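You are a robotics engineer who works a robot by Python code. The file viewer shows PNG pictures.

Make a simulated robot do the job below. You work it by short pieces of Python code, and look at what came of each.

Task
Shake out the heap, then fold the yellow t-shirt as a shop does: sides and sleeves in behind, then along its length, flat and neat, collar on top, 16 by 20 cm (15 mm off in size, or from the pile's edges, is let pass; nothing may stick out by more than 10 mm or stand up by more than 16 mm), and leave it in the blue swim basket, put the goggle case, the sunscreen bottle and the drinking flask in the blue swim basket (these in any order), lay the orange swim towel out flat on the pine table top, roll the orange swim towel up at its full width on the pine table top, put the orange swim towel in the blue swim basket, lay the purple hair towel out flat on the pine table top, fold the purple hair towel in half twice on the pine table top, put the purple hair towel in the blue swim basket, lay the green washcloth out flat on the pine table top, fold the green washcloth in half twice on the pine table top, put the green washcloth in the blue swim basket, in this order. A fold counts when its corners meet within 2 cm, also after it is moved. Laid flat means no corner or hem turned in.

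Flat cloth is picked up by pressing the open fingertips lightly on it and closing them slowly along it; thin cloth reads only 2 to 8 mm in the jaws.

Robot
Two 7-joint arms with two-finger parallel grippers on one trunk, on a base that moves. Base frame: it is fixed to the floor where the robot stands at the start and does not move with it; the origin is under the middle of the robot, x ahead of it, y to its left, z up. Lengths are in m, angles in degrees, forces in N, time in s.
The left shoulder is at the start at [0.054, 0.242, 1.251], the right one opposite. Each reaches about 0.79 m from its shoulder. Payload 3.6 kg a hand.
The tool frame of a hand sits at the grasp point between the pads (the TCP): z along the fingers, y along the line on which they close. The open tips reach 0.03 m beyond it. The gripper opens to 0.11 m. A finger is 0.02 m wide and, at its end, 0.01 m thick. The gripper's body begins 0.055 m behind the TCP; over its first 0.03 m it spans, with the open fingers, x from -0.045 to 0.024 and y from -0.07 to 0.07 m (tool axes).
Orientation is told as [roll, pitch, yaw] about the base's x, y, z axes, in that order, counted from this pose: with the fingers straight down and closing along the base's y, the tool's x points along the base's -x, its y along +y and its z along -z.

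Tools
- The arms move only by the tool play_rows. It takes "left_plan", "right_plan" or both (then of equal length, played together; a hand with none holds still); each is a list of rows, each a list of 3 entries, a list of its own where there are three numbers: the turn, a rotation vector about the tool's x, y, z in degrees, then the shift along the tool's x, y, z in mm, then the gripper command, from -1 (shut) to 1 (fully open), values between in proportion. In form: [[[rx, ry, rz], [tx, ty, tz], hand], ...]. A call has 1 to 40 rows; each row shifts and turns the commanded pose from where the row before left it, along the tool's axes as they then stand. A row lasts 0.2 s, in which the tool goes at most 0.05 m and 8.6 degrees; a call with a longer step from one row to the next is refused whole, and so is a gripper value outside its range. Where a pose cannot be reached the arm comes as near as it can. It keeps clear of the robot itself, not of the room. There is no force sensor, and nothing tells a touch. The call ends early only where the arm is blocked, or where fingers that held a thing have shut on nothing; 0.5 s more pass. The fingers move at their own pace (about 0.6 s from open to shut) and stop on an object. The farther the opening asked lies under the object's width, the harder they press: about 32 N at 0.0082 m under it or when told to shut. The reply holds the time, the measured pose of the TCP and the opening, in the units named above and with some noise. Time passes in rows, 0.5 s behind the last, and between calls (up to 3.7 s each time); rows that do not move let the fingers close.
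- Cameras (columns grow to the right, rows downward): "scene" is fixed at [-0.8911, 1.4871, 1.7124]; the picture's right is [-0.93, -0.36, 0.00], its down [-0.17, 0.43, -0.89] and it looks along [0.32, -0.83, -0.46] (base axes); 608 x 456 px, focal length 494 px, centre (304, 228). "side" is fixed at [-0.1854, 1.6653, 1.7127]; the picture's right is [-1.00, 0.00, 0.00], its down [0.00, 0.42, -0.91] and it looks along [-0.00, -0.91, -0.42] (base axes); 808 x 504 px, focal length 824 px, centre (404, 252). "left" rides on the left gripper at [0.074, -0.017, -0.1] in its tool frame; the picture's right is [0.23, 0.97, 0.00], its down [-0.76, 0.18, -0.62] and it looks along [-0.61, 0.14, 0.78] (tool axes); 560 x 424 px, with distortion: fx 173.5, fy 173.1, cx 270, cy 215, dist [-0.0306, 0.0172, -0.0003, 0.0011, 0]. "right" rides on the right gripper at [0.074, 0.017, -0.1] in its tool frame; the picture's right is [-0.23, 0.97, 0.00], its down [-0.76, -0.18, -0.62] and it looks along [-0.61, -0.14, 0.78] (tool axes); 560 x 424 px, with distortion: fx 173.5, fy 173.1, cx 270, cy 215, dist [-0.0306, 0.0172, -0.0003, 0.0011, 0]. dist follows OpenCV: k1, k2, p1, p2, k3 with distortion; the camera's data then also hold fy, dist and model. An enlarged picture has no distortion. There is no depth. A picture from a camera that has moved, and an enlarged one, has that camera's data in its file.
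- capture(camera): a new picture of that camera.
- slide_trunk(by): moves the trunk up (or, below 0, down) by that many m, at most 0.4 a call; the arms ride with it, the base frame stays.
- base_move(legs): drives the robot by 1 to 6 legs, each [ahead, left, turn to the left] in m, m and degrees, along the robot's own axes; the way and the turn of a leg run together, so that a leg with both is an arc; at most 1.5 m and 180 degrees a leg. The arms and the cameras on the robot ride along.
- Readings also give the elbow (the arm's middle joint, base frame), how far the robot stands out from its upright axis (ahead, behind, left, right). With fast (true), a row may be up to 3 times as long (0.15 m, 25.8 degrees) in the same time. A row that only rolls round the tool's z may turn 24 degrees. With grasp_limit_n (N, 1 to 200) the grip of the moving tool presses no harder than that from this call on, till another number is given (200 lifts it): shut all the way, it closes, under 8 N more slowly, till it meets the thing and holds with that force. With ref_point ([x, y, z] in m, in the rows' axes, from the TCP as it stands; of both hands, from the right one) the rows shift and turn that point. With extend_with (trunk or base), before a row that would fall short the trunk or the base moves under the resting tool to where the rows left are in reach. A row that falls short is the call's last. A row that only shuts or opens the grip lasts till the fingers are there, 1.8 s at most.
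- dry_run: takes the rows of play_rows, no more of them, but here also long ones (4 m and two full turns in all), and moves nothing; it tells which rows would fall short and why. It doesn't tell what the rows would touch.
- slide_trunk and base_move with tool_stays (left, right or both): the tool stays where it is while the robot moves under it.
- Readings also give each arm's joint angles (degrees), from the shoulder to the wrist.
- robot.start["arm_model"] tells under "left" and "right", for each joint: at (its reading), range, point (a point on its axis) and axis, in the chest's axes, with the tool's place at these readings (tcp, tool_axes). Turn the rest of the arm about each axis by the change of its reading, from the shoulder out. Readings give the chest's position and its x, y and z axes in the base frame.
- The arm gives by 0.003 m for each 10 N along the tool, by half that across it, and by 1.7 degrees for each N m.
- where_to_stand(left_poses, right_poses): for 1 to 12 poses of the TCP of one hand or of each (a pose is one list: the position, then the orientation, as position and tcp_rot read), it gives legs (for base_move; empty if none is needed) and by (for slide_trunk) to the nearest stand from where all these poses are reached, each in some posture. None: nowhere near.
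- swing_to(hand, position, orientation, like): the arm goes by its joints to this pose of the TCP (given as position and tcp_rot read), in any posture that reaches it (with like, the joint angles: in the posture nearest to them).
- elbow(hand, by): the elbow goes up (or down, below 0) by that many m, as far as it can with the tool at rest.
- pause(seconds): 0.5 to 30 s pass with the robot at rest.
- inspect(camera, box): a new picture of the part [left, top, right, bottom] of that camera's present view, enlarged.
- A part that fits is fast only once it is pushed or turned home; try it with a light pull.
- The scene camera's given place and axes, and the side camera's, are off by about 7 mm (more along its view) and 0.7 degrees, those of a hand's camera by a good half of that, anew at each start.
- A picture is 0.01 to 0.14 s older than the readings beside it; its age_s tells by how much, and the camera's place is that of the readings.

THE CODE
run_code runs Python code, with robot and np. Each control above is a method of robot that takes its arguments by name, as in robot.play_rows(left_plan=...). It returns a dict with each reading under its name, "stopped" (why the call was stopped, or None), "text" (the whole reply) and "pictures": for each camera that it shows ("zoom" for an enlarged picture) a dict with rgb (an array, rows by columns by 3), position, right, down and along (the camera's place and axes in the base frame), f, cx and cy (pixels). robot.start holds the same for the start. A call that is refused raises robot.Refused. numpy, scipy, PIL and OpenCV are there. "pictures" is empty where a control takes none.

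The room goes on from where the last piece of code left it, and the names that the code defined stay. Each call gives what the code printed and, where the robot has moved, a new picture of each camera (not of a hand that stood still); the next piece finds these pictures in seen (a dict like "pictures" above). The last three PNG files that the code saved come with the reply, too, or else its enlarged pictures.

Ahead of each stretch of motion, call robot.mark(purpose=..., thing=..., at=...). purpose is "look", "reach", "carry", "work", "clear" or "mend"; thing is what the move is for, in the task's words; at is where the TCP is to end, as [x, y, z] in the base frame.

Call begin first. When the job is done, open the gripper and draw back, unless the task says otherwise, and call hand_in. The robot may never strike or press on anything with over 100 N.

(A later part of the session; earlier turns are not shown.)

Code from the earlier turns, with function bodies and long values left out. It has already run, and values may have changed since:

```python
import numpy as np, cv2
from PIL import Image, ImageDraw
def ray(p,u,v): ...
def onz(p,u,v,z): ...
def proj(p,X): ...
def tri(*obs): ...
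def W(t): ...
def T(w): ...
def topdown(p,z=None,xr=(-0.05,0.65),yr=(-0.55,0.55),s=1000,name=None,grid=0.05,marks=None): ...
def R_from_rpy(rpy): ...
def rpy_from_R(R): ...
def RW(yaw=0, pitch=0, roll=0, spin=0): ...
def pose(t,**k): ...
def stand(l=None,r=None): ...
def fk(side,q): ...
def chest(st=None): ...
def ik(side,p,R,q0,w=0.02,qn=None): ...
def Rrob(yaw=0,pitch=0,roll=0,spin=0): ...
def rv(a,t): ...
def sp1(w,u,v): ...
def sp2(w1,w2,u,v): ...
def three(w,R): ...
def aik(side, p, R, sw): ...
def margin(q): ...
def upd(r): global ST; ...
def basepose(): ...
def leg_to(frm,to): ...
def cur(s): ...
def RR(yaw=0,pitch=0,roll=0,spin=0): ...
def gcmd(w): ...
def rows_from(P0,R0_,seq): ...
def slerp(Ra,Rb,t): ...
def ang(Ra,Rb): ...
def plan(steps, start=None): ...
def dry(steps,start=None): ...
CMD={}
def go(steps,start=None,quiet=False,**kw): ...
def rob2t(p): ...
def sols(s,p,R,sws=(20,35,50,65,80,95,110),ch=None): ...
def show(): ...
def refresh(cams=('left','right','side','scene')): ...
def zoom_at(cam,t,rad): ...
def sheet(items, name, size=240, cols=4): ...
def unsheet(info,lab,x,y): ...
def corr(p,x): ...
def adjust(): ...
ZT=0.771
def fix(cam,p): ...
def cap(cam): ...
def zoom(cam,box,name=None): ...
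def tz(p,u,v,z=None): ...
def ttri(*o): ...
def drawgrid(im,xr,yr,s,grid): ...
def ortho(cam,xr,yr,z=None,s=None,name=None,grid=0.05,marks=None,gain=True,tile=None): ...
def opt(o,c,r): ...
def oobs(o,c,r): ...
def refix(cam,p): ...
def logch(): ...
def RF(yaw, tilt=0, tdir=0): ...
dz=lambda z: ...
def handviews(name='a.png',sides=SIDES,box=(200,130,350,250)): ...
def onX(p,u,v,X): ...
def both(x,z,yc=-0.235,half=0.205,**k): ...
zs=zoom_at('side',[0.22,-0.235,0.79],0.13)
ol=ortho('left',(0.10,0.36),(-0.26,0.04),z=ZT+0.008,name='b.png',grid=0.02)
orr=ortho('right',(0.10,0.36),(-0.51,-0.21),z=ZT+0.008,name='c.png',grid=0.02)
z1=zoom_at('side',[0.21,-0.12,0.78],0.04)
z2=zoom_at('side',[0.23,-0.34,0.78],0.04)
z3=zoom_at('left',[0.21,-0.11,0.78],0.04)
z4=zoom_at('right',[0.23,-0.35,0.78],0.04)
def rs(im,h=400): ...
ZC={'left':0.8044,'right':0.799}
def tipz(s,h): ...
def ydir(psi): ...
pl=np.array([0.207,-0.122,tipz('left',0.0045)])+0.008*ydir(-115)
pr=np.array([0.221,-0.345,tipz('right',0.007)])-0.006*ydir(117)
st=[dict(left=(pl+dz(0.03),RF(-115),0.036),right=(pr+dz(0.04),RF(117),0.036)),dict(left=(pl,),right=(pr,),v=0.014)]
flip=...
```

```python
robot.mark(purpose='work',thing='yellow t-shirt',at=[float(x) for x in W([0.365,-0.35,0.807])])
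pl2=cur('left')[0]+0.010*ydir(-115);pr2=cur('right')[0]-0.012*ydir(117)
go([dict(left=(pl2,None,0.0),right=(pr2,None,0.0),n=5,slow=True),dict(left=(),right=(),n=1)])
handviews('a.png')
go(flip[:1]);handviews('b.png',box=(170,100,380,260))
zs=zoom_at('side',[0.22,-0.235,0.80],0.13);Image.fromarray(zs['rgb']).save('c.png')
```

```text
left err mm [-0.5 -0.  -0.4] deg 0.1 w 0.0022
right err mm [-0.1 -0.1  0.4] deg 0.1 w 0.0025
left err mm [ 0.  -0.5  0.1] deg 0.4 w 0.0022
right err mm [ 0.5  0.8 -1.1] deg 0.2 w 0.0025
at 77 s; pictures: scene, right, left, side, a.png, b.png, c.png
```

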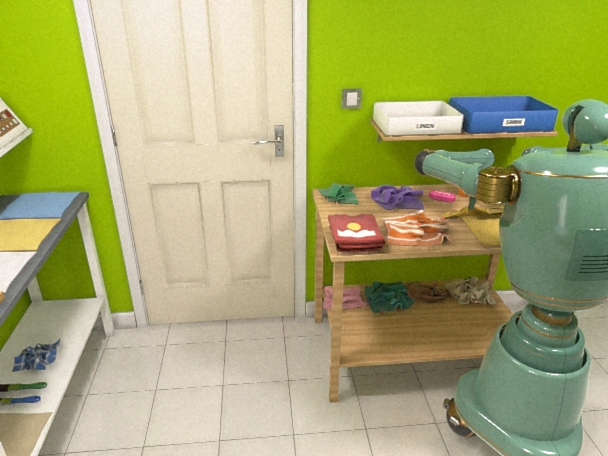

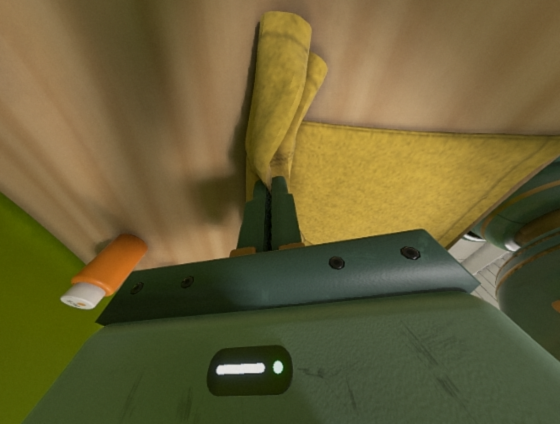

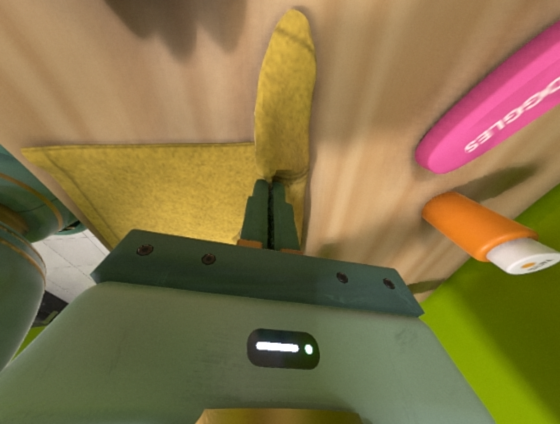

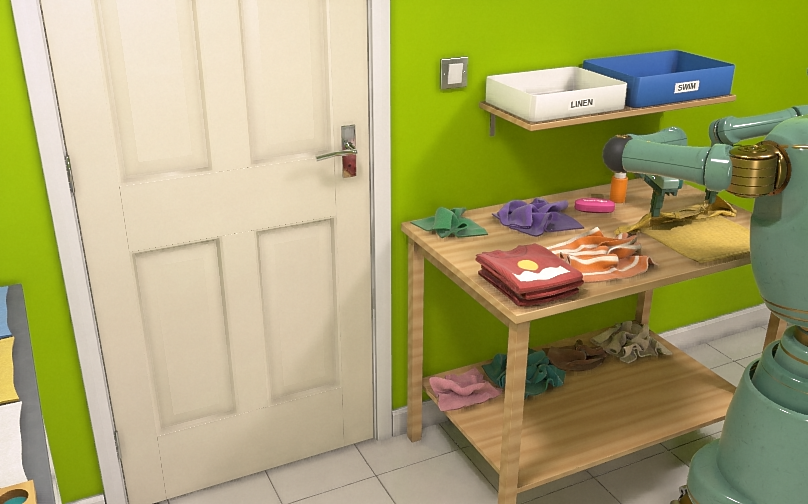

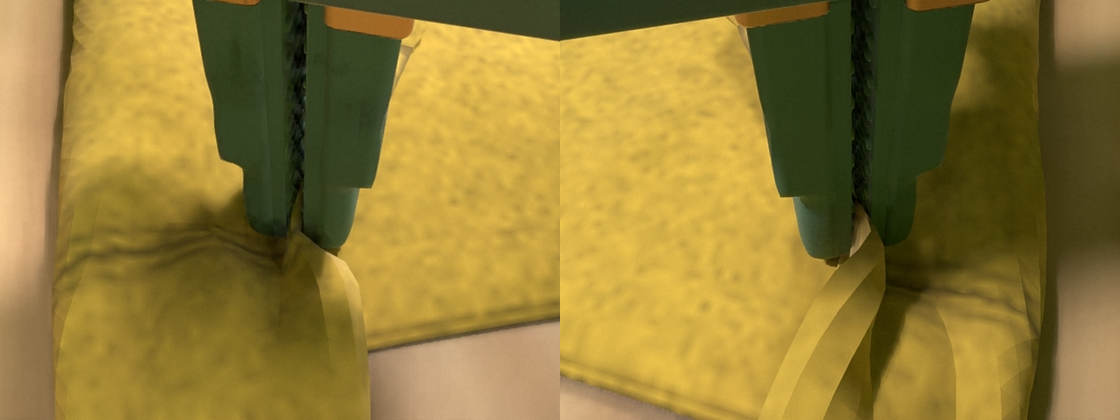

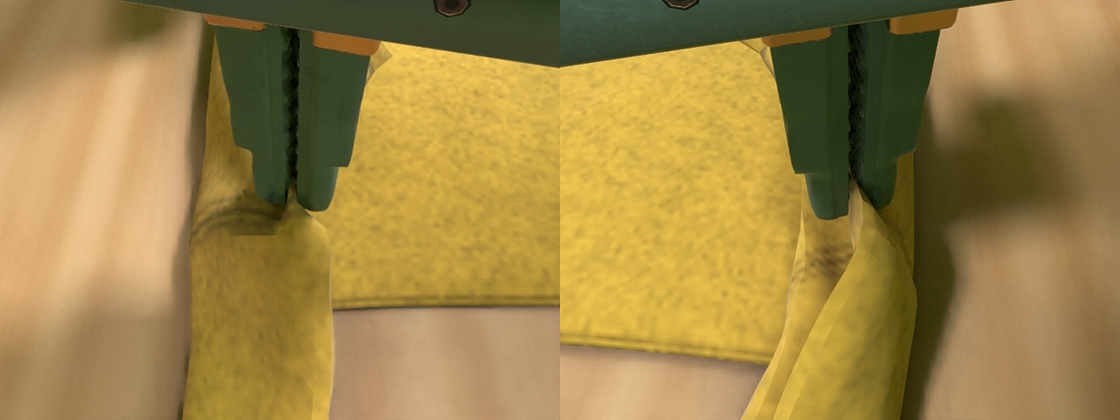

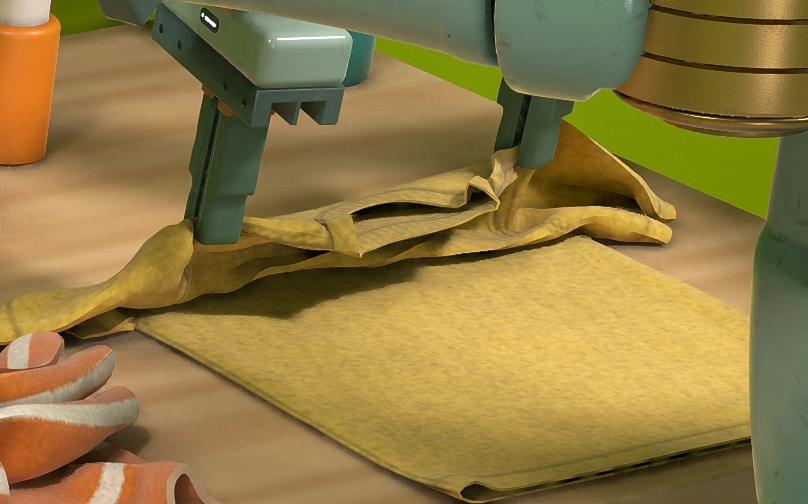

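```python
go(flip[1:]);show()
zs=zoom_at('side',[0.22,-0.235,0.79],0.16);Image.fromarray(zs['rgb']).save('a.png')
ob=ortho('side',(-0.06,0.46),(-0.52,0.05),name='b.png')
handviews('c.png',box=(120,20,440,260))
```

```text
left err mm [-0.7  0.6 -0.5] deg 0.2 w 0.0022
right err mm [-0.   0.5  1. ] deg 0.6 w 0.0025
t 79.6 base [-0.2775 -0.2152 -0.25  ] chest [-0.1982 -0.2169  1.1126] pitch 12.9 [-0.227, 0.536]
left [ 0.3643 -0.1234  0.8115] z [ 0.17 -0.   -0.98] y [0.89 0.42 0.16] w 0.0022 q [ 92.  14. -93.  63. 101. -88.  12.] elb [0.13 0.07 1.05]
right [ 0.365  -0.3495  0.808 ] z [ 0.18  0.   -0.98] y [-0.89  0.42 -0.16] w 0.0025 q [ 94.  20. -96.  67. 102. -84.   9.] elb [ 0.12 -0.54  1.06]
b.png side scale 1500 cam at [-1.401  1.478  1.715]
at 80 s; pictures: scene, right, left, side, a.png, b.png, c.png
```

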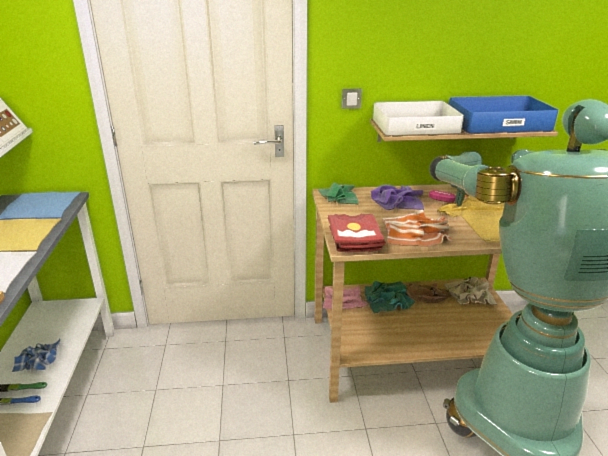

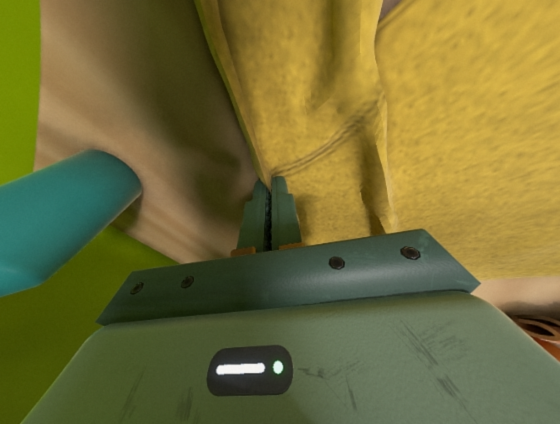

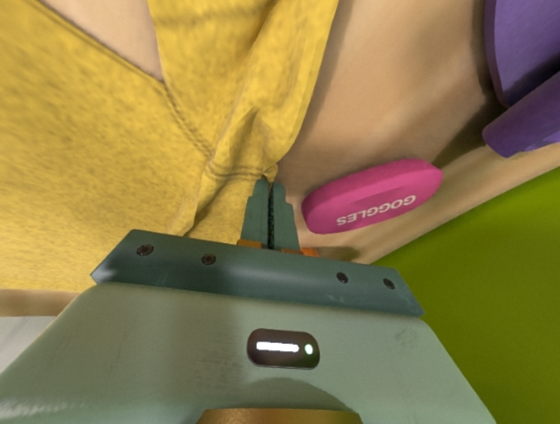

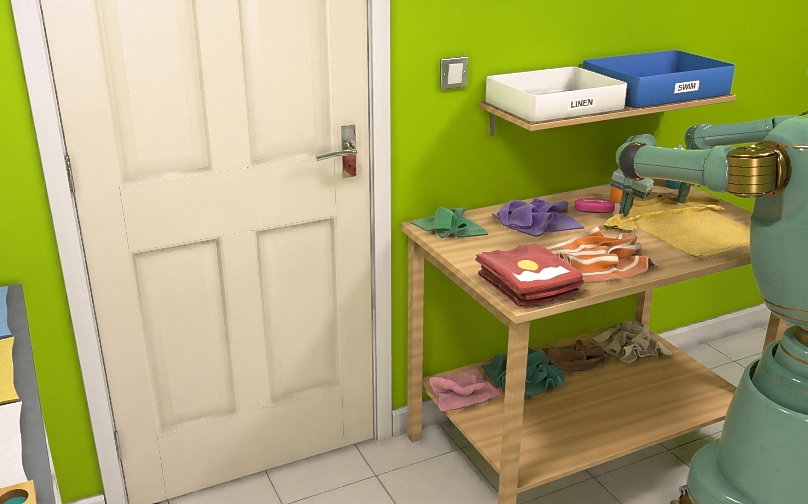

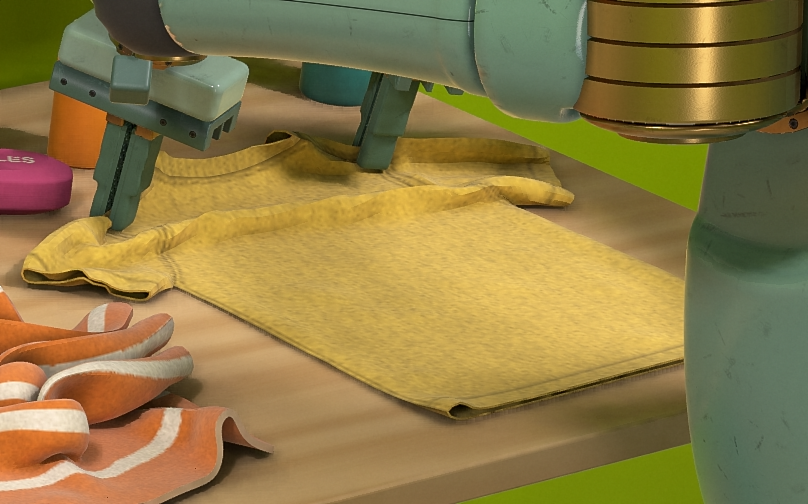

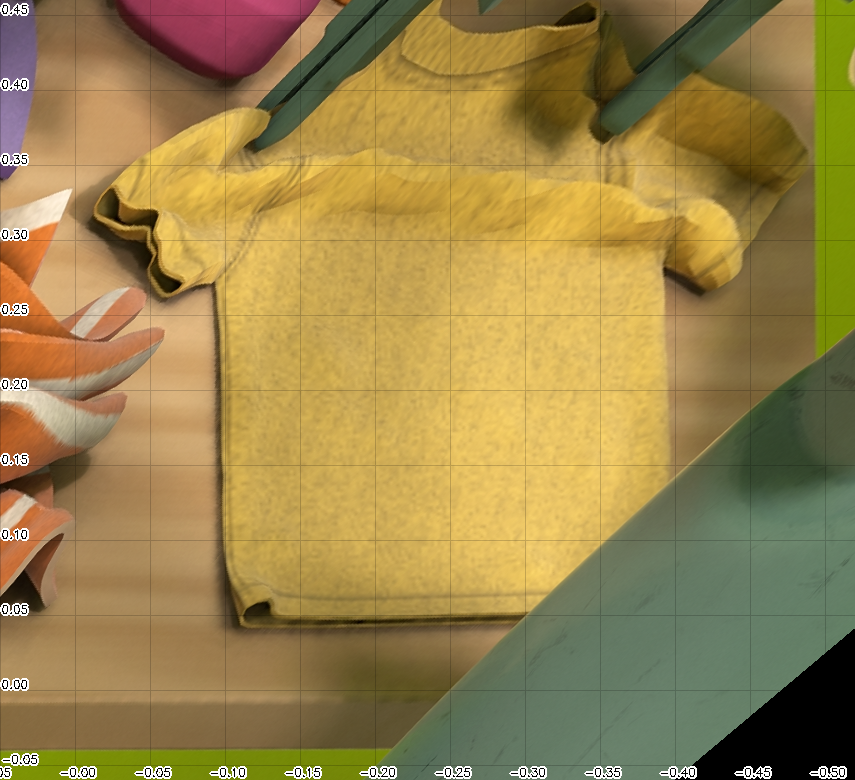

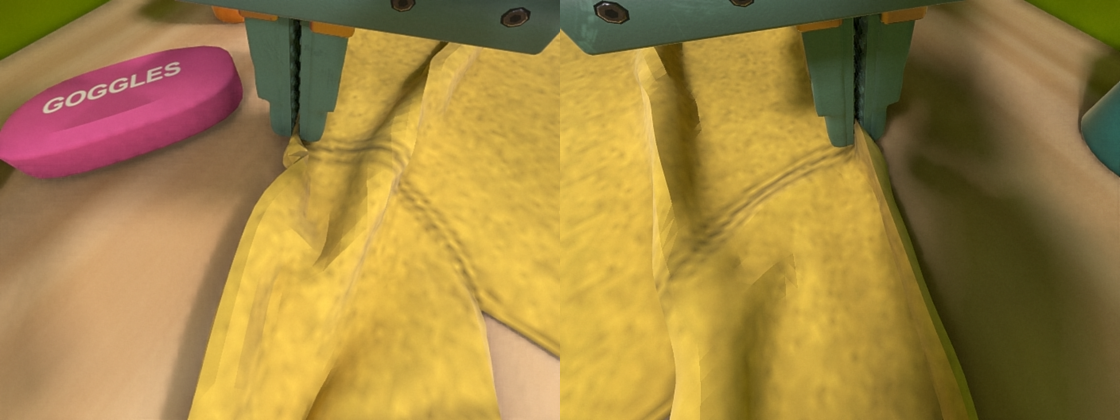

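```python
robot.mark(purpose='work',thing='yellow t-shirt',at=[float(x) for x in W([0.12,-0.35,1.23])])
yc=-0.2365;hf=0.1145
st=[dict(left=([0.32,yc+hf,0.85],RF(-80,10)),right=([0.32,yc-hf,0.846],RF(80,10)),v=0.03),dict(left=([0.22,yc+hf,0.93],RF(-90,5)),right=([0.22,yc-hf,0.926],RF(90,5)),v=0.035)]
r=go(st)
upd(robot.slide_trunk(by=0.32));logch()
def both2(x,z,**k): return dict(left=([x,yc+hf,z],RF(-90)),right=([x,yc-hf,z-0.005],RF(90)),**k)
go([both2(0.12,1.27,v=0.03)])
zs=zoom_at('side',[0.12,-0.235,1.05],0.24);Image.fromarray(zs['rgb']).save('a.png')
show()
```

```text
left err mm [ 1.  -0.7 -0.4] deg 0.4 w 0.0022
right err mm [ 1.4 -0.7  0. ] deg 0.5 w 0.0025
(-0.547, array([ 0.0052, -0.0016,  1.4323]), np.float64(0.8))
left err mm [-1.2  0.8  0.7] deg 0.5 w 0.0022
right err mm [-1.9 -1.4  1.3] deg 0.4 w 0.0025
t 87.4 base [-0.2775 -0.2151 -0.25  ] chest [-0.2736 -0.2169  1.4322] pitch 0.8 [-0.547, 0.216]
left [ 0.1188 -0.1212  1.2707] z [ 0.  0. -1.] y [ 1.   -0.01  0.  ] w 0.0022 q [ 101.   30.  -97.  108.  130. -103.   19.] elb [0.03 0.15 1.48]
right [ 0.1181 -0.3524  1.2663] z [ 0.01 -0.   -1.  ] y [-1.    0.   -0.01] w 0.0025 q [ 101.   36.  -98.  111.  129. -103.   16.] elb [ 0.01 -0.62  1.48]
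at 88 s; pictures: scene, right, left, side, a.png
```

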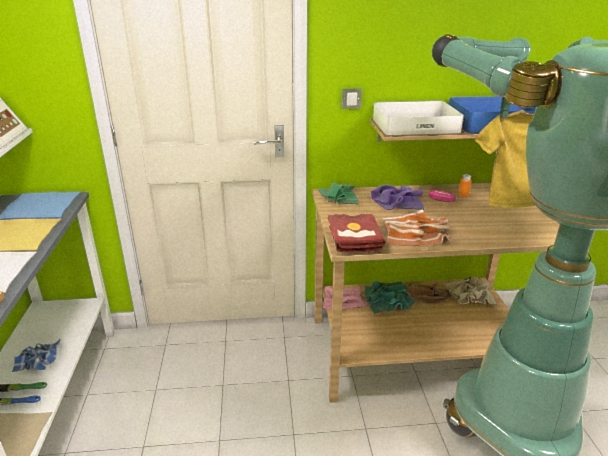

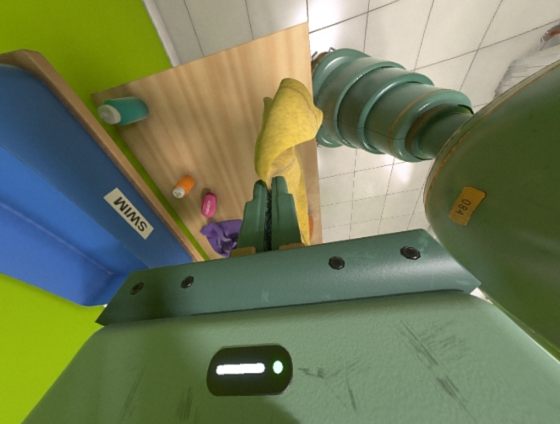

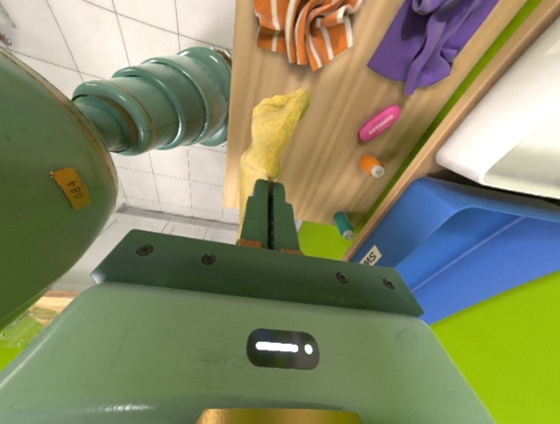

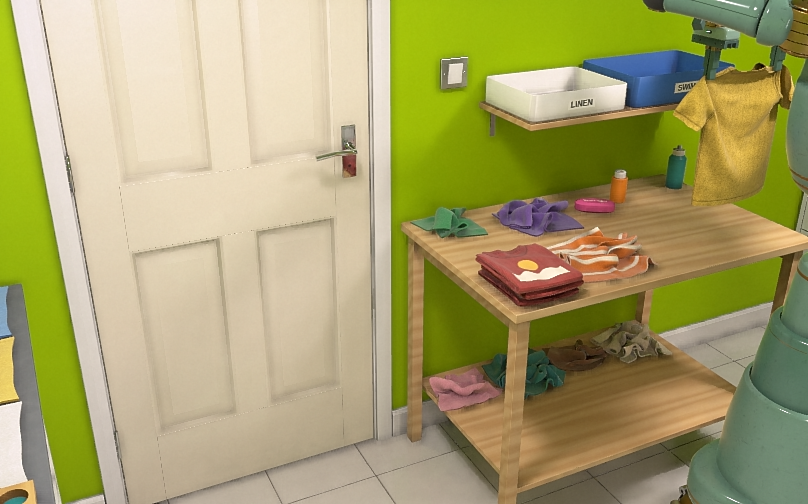

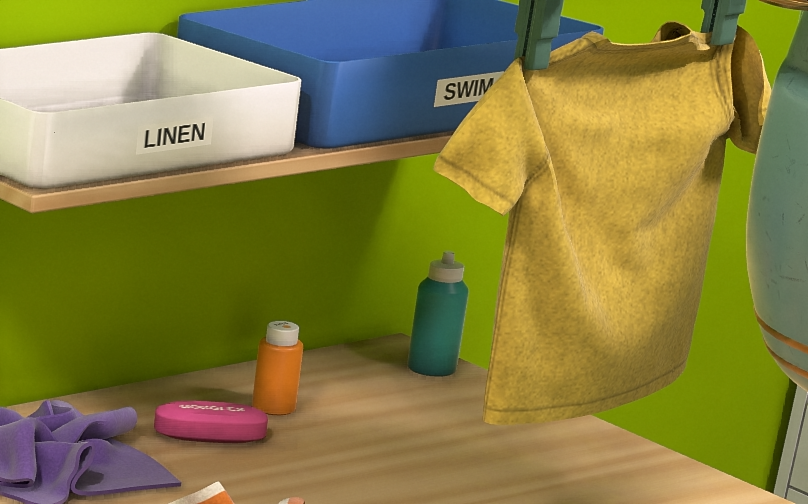

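```python
hf=0.120
go([both2(0.11,1.19,v=0.15),dict(left=(),right=()),both2(0.10,1.27,v=0.15)],fast=True)
zs=zoom_at('side',[0.10,-0.235,1.05],0.24);Image.fromarray(zs['rgb']).save('a.png')
def both3(x,z,tilt=0,yaw=90,**k): return dict(left=([x,yc+hf,z],RF(-yaw,tilt)),right=([x,yc-hf,z-0.005],RF(yaw,tilt)),**k)
st=[both3(-0.03,1.19,-20,v=0.025),both3(-0.035,1.04,-20,v=0.035),both3(0.16,0.93,0,v=0.025)]
r=dry(st)
if 'every row' in r['text']:
    robot.mark(purpose='work',thing='yellow t-shirt',at=[float(x) for x in W([0.36,-0.356,0.81])])
    go(st)
    zs=zoom_at('side',[0.10,-0.235,0.85],0.2);Image.fromarray(zs['rgb']).save('b.png')
show()
```

```text
left err mm [-1.  -1.2 -0.4] deg 0.3 w 0.0022
right err mm [-1.2  0.9  0.3] deg 0.5 w 0.0025
dry(21 rows): every row is in reach
left err mm [-1.1  0.6  0.4] deg 0.5 w 0.0022
right err mm [ 0.4 -1.5 -0.1] deg 0.2 w 0.0025
t 96.8 base [-0.2775 -0.2151 -0.25  ] chest [-0.2731 -0.217   1.4335] pitch 0.8 [-0.547, 0.216]
left [ 0.1589 -0.1159  0.9304] z [-0.01 -0.   -1.  ] y [ 1.    0.   -0.01] w 0.0022 q [  60.   16. -101.   65.   89.  -72.  -12.] elb [0.01 0.08 1.27]
right [ 0.1604 -0.358   0.9249] z [-0.  0. -1.] y [-1.  0.  0.] w 0.0025 q [  60.   21. -101.   67.   88.  -70.  -15.] elb [ 0.   -0.54  1.27]
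at 97 s; pictures: scene, right, left, side, a.png, b.png
```

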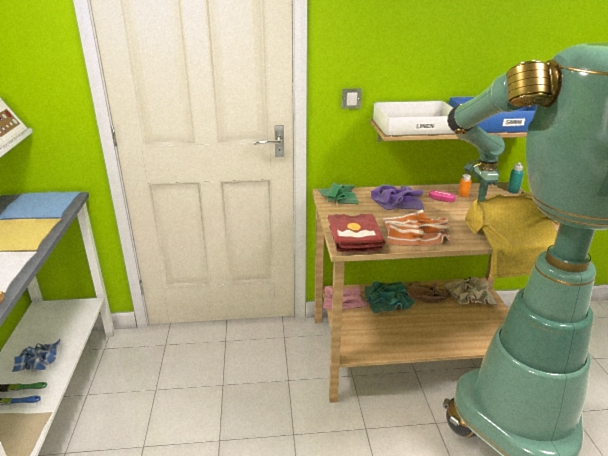

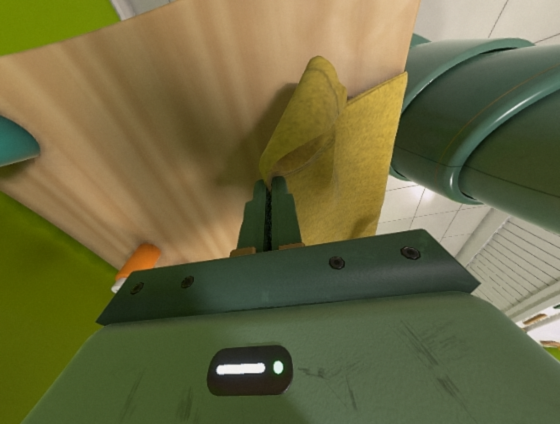

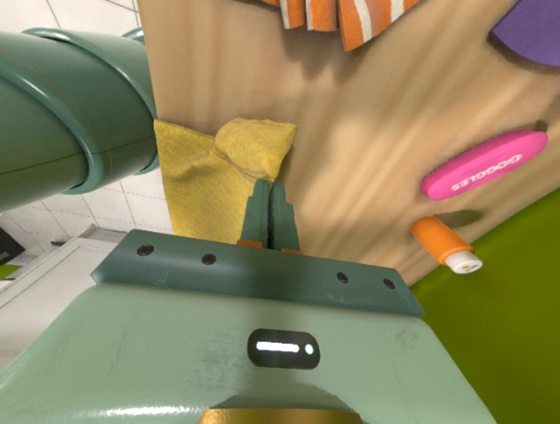

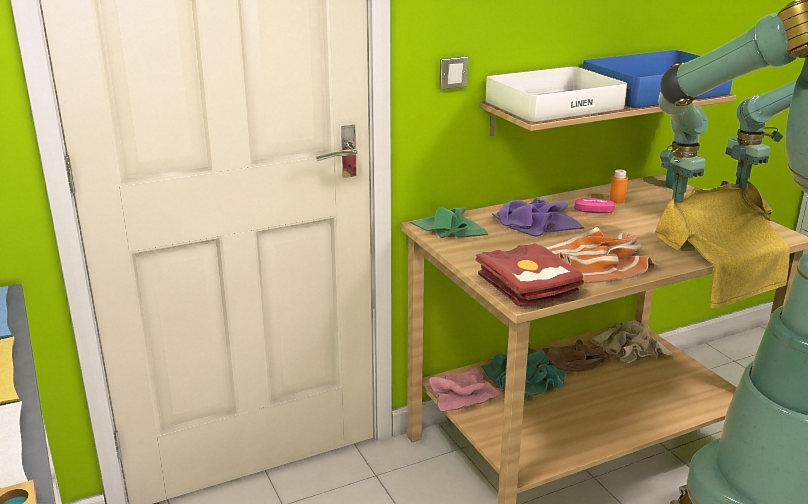

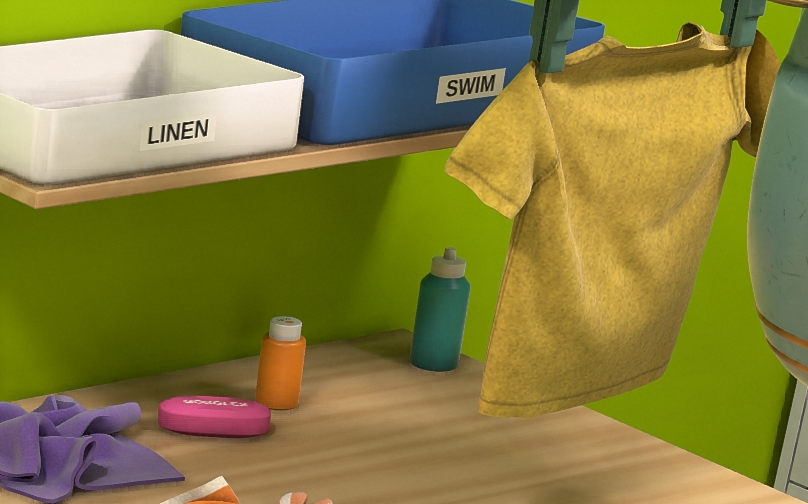

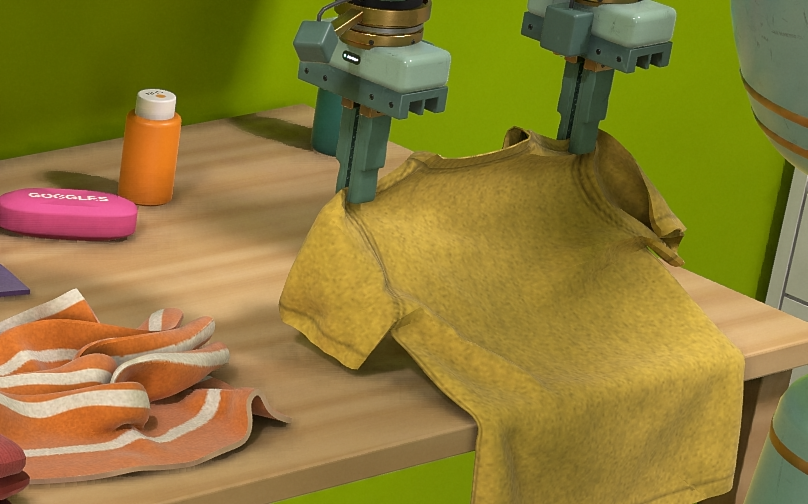

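```python
upd(robot.slide_trunk(by=-0.31,tool_stays='both'));logch()
st=[both3(0.27,0.86,3,85,v=0.025),both3(0.35,0.822,8,75,v=0.02)]
go(st);show()
zs=zoom_at('side',[0.2,-0.235,0.79],0.16);Image.fromarray(zs['rgb']).save('a.png')
ob=ortho('side',(-0.06,0.46),(-0.52,0.05),name='b.png')
handviews('c.png',box=(120,20,440,260))
```

```text
(-0.237, array([ 0.0738, -0.0018,  1.1262]), np.float64(12.0))
left err mm [ 0.5 -0.7  0.2] deg 0.4 w 0.0022
right err mm [-0.7  0.4 -0.8] deg 0.7 w 0.0025
t 106.0 base [-0.2775 -0.2152 -0.25  ] chest [-0.2034 -0.2171  1.1262] pitch 12.0 [-0.237, 0.526]
left [ 0.3505 -0.1172  0.8222] z [ 0.14  0.   -0.99] y [0.96 0.25 0.13] w 0.0022 q [ 91.  16. -92.  64. 103. -90.   2.] elb [0.12 0.08 1.06]
right [ 0.3493 -0.3561  0.8162] z [ 0.14 -0.   -0.99] y [-0.96  0.25 -0.13] w 0.0025 q [ 90.  21. -92.  68. 102. -90.  -0.] elb [ 0.11 -0.54  1.06]
b.png side scale 1500 cam at [-1.401  1.478  1.715]
at 106 s; pictures: scene, right, left, side, a.png, b.png, c.png
```

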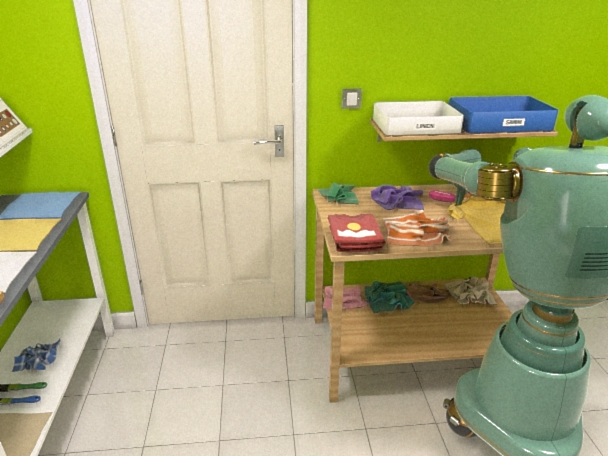

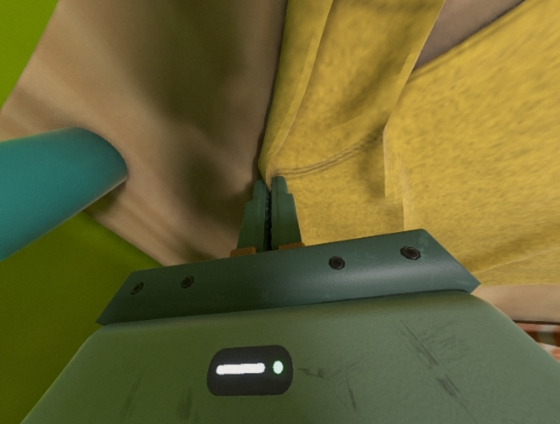

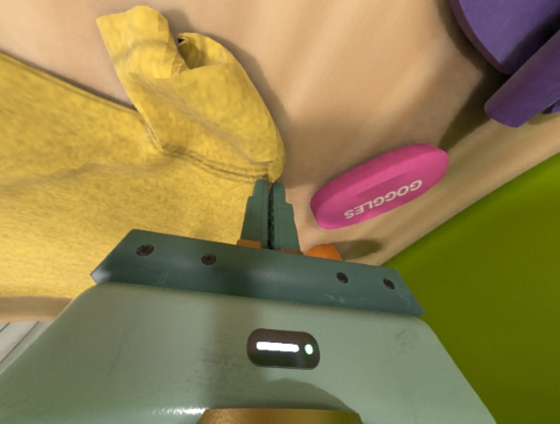

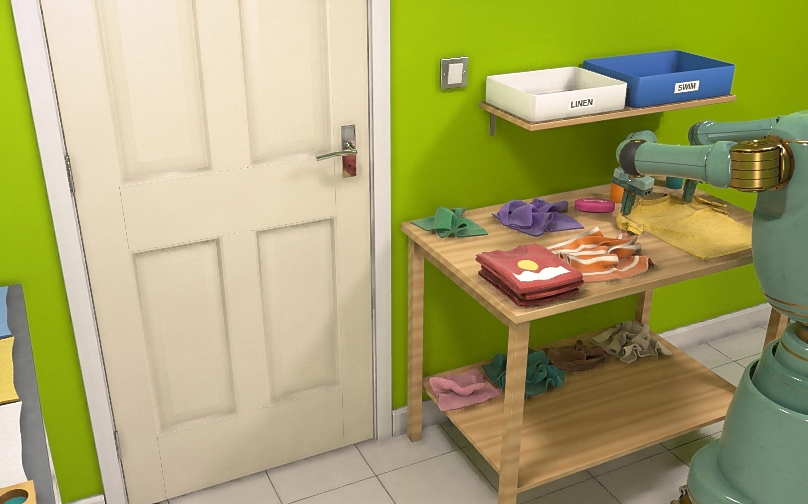

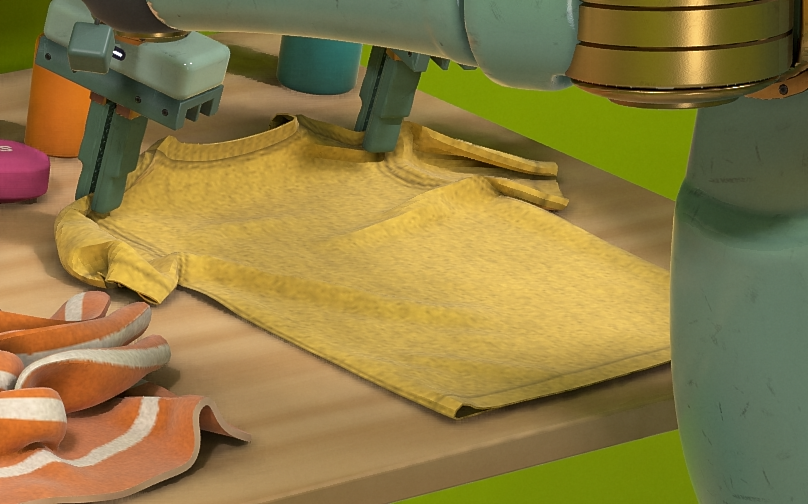

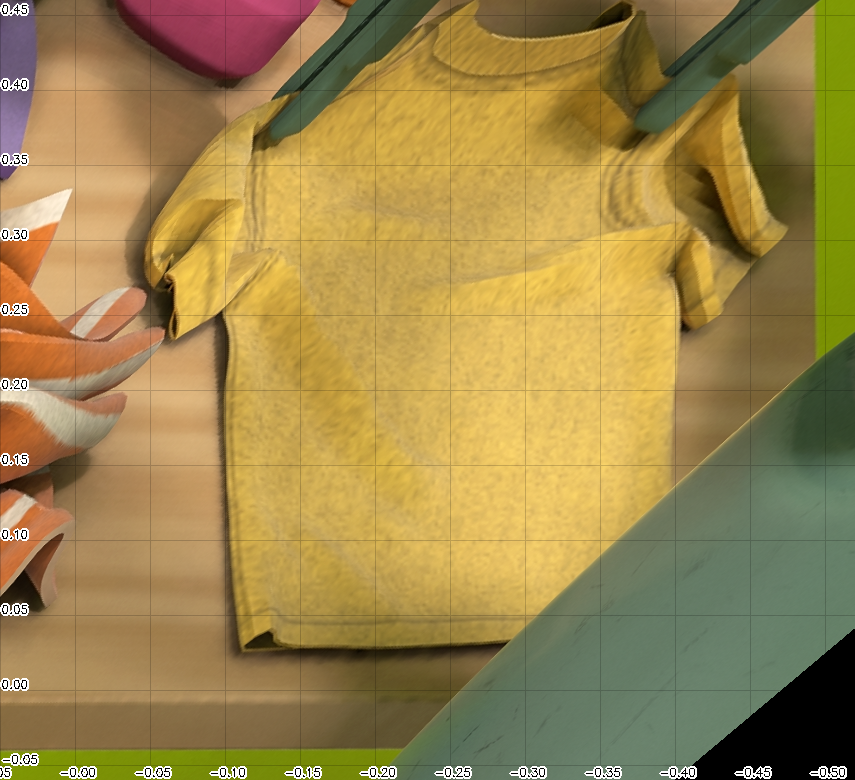

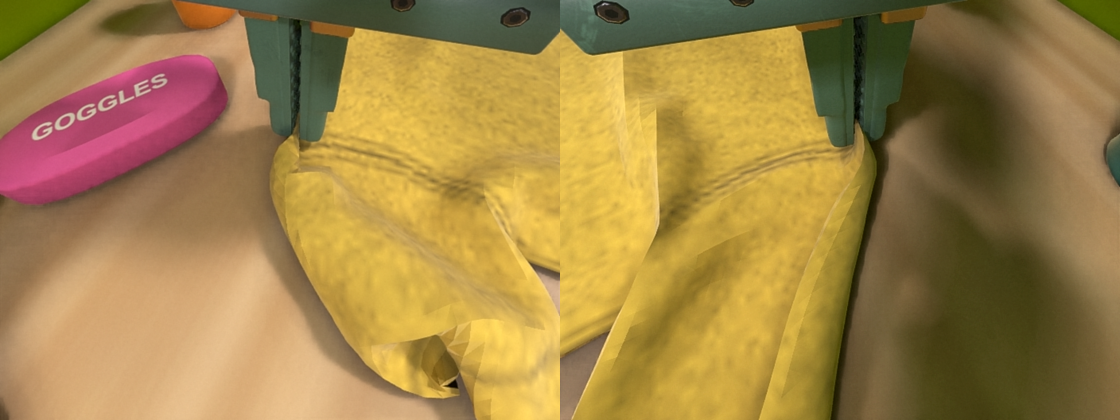

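```python
hf=0.122
go([dict(left=([0.357,yc+hf,0.811],RF(-68,5)),right=([0.357,yc-hf,0.8055],RF(68,5)),v=0.008)])
robot.mark(purpose='reach',thing='yellow t-shirt',at=[float(x) for x in W([0.25,-0.44,0.93])])
pl=CMD['left'][0]+0.011*ydir(-68)+dz(0.002);pr=CMD['right'][0]-0.011*ydir(68)+dz(0.002)
st=[dict(left=(pl,None,0.026),right=(pr,None,0.026),n=2,slow=True),dict(left=(pl+[-0.005,0,0.035],),right=(pr+[-0.005,0,0.035],),v=0.02),
    dict(left=([0.25,-0.045,0.94],RF(-75,5),0.06),right=([0.25,-0.43,0.94],RF(75,5),0.06))]
go(st);show()
zs=zoom_at('side',[0.22,-0.235,0.79],0.15);Image.fromarray(zs['rgb']).save('a.png')
ol=ortho('left',(0.0,0.44),(-0.30,0.04),z=ZT+0.006,name='b.png',grid=0.02)
orr=ortho('right',(0.0,0.44),(-0.51,-0.17),z=ZT+0.006,name='c.png',grid=0.02)
```

```text
left err mm [-0.1  0.6  0.2] deg 0.3 w 0.0025
right err mm [0.4 0.5 0.2] deg 0.4 w 0.0025
left err mm [ 0.5  0.8 -0.2] deg 0.3 w 0.0605
right err mm [-0.4 -0.4 -0.3] deg 0.6 w 0.0594
t 109.5 base [-0.2775 -0.2152 -0.25  ] chest [-0.2033 -0.2171  1.1261] pitch 12.0 [-0.237, 0.526]
left [ 0.2505 -0.0442  0.9398] z [ 0.09  0.   -1.  ] y [0.96 0.26 0.09] w 0.0605 q [ 104.   39.  -91.  102.  120. -106.   22.] elb [0.08 0.2  1.13]
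right [ 0.2496 -0.4304  0.9397] z [ 0.09 -0.01 -1.  ] y [-0.96  0.26 -0.09] w 0.0594 q [ 104.   45.  -91.  104.  120. -106.   18.] elb [ 0.06 -0.66  1.13]
b.png left scale 1800 cam at [0.205 0.025 1.032]
c.png right scale 1800 cam at [ 0.209 -0.493  1.035]
at 109 s; pictures: scene, right, left, side, a.png, b.png, c.png
```

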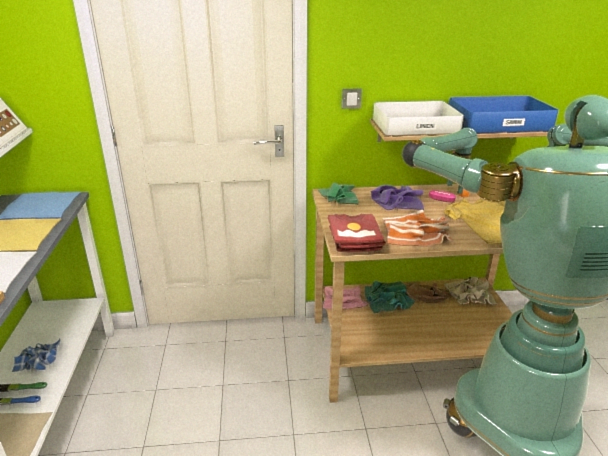

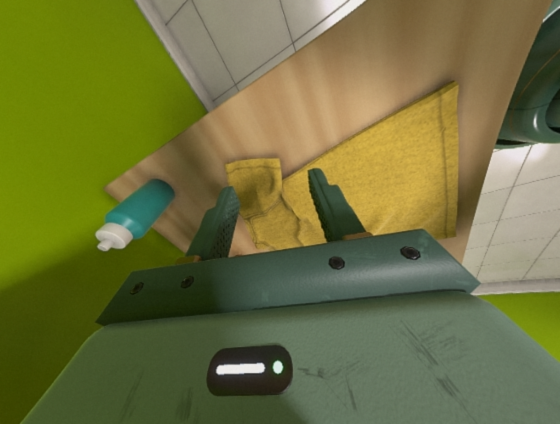

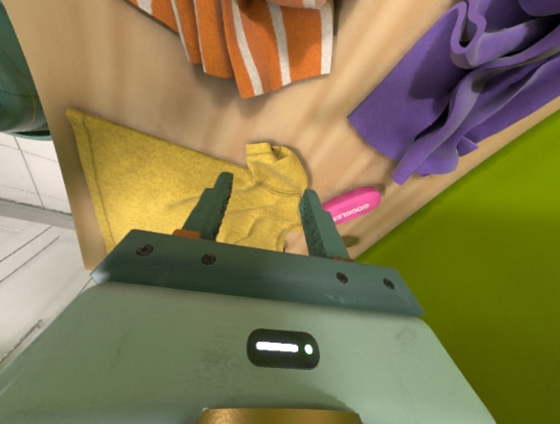

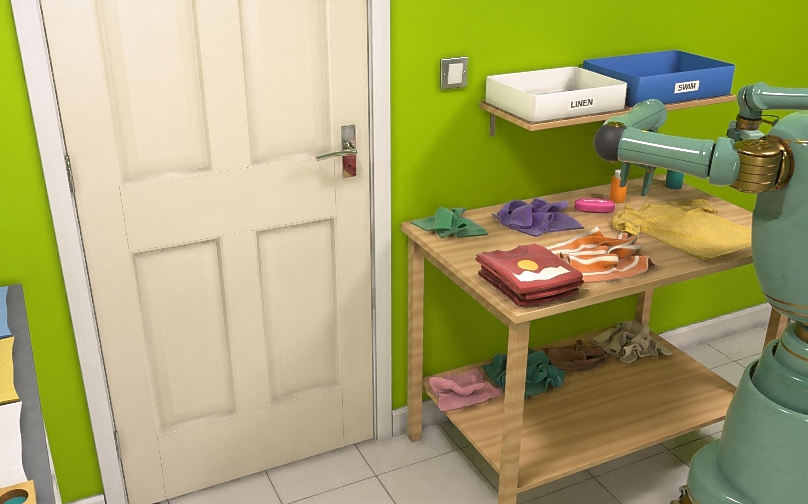

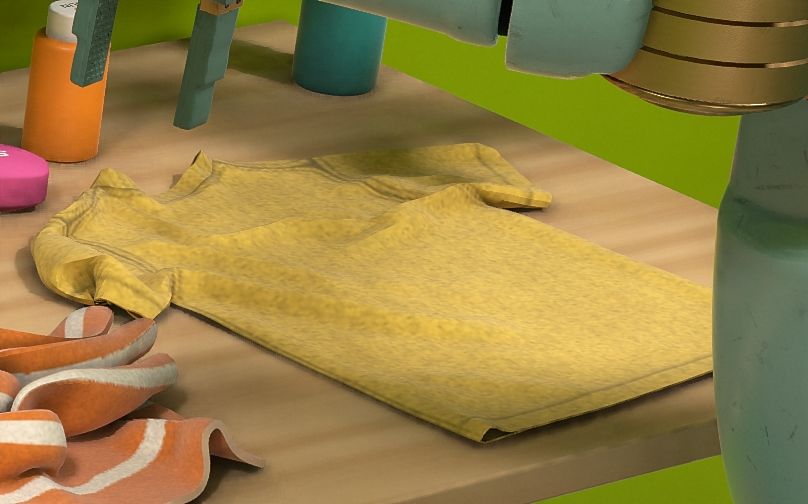

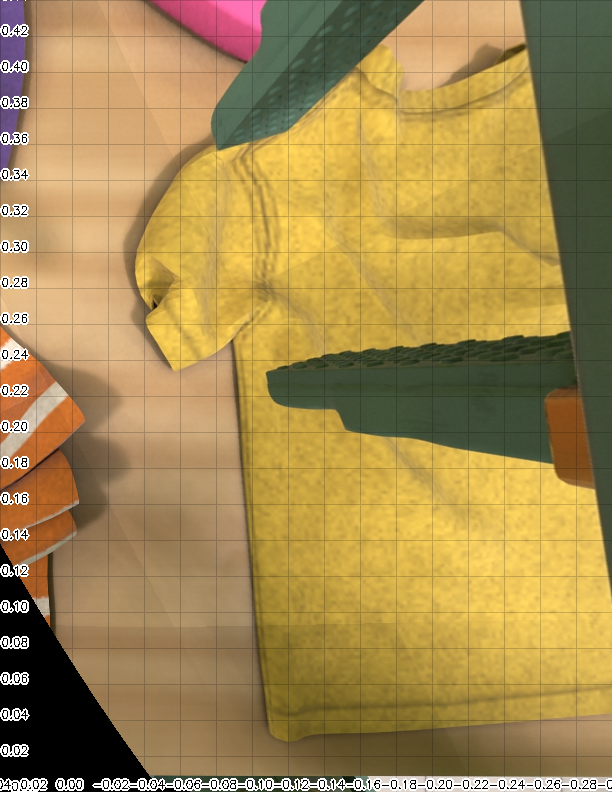

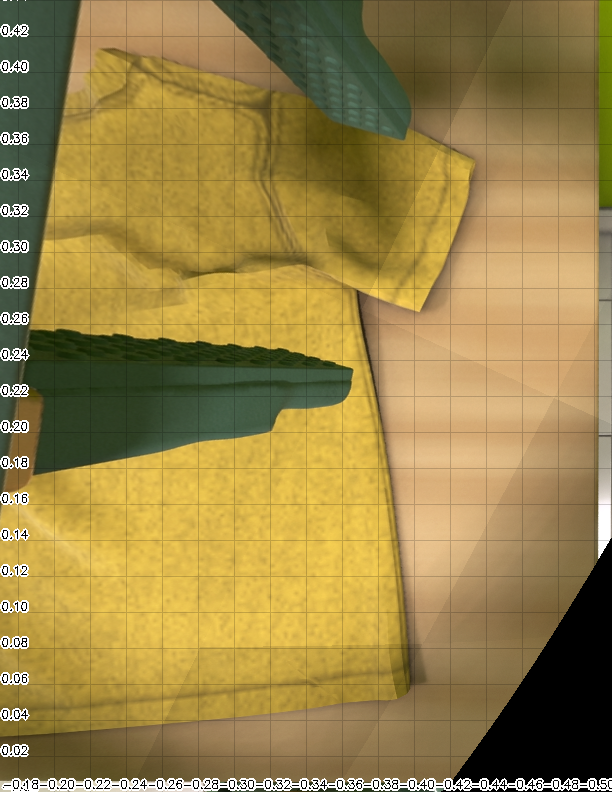

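```python
z1=zoom_at('side',[0.28,-0.07,0.78],0.04);z2=zoom_at('scene',[0.28,-0.07,0.78],0.04)
Image.fromarray(z1['rgb']).save('a.png');Image.fromarray(z2['rgb']).save('b.png')
o3=ortho('left',(0.21,0.38),(-0.15,0.01),z=ZT+0.008,name='c.png',grid=0.02)
```

```text
c.png left scale 4700 cam at [0.205 0.025 1.032]
at 109 s; pictures: a.png, b.png, c.png
```

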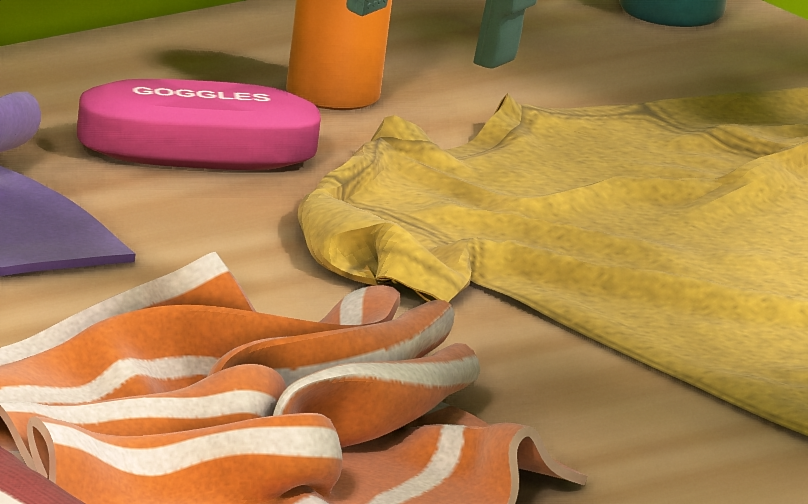

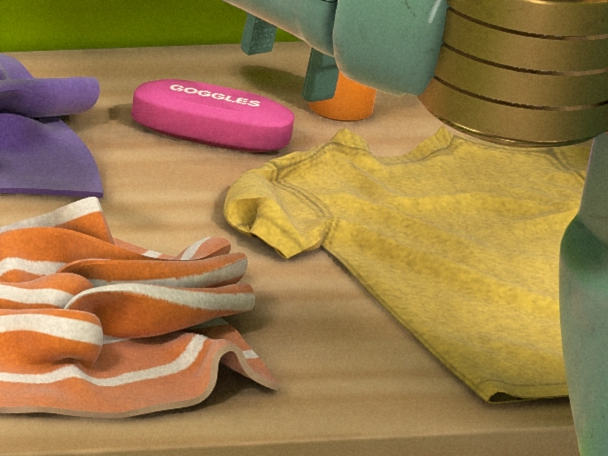

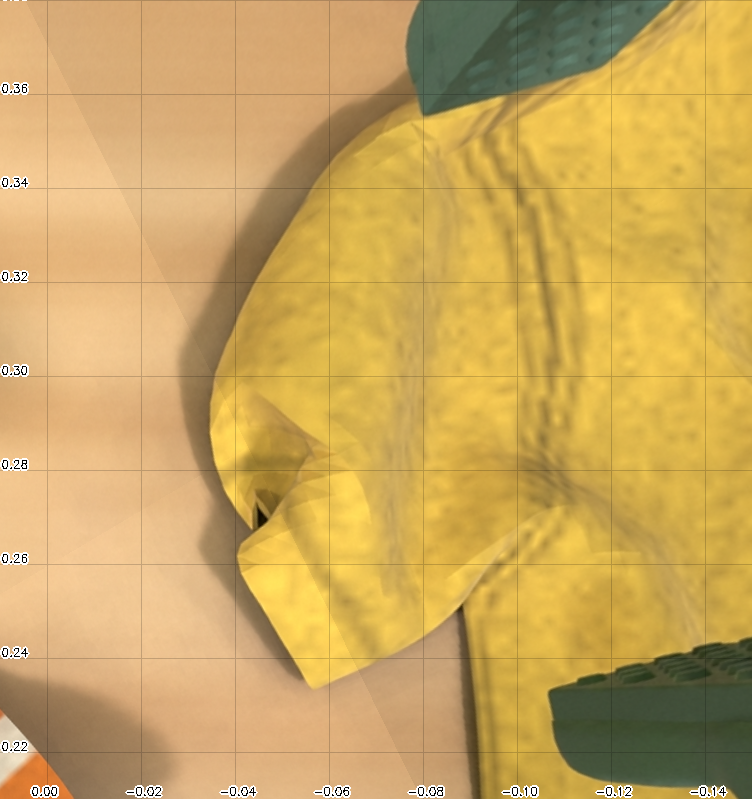

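```python
robot.mark(purpose='reach',thing='yellow t-shirt',at=[float(x) for x in W([0.288,-0.402,0.80])])
nl=ydir(29);nr=-ydir(-20)
pl=np.array([0.2405,-0.053,tipz('left',0.004)])-0.005*nl;pr=np.array([0.283,-0.408,tipz('right',0.001)])-0.007*nr
st=[dict(left=(pl+dz(0.035),RF(29),0.032),right=(pr+dz(0.035),RF(-20),0.036)),dict(left=(pl,),right=(pr,),v=0.014)]
r=dry(st);go(st);show();handviews()
```

```text
dry(16 rows): every row is in reach
left err mm [-0.2  0.1 -0.3] deg 0.2 w 0.0324
right err mm [-0.2  0.5  0.7] deg 0.2 w 0.0356
t 113.1 base [-0.2775 -0.2152 -0.25  ] chest [-0.2028 -0.2169  1.1239] pitch 12.1 [-0.237, 0.526]
left [ 0.2427 -0.0572  0.8081] z [ 0.  0. -1.] y [-0.48  0.88  0.  ] w 0.0324 q [ 100.   32. -110.   95.  110.  -82.  116.] elb [0.09 0.17 1.1 ]
right [ 0.2852 -0.401   0.8007] z [ 0.  0. -1.] y [0.34 0.94 0.  ] w 0.0356 q [  97.   32. -106.   83.  112.  -84.   96.] elb [ 0.09 -0.6   1.09]
at 113 s; pictures: scene, right, left, side, a.png
```

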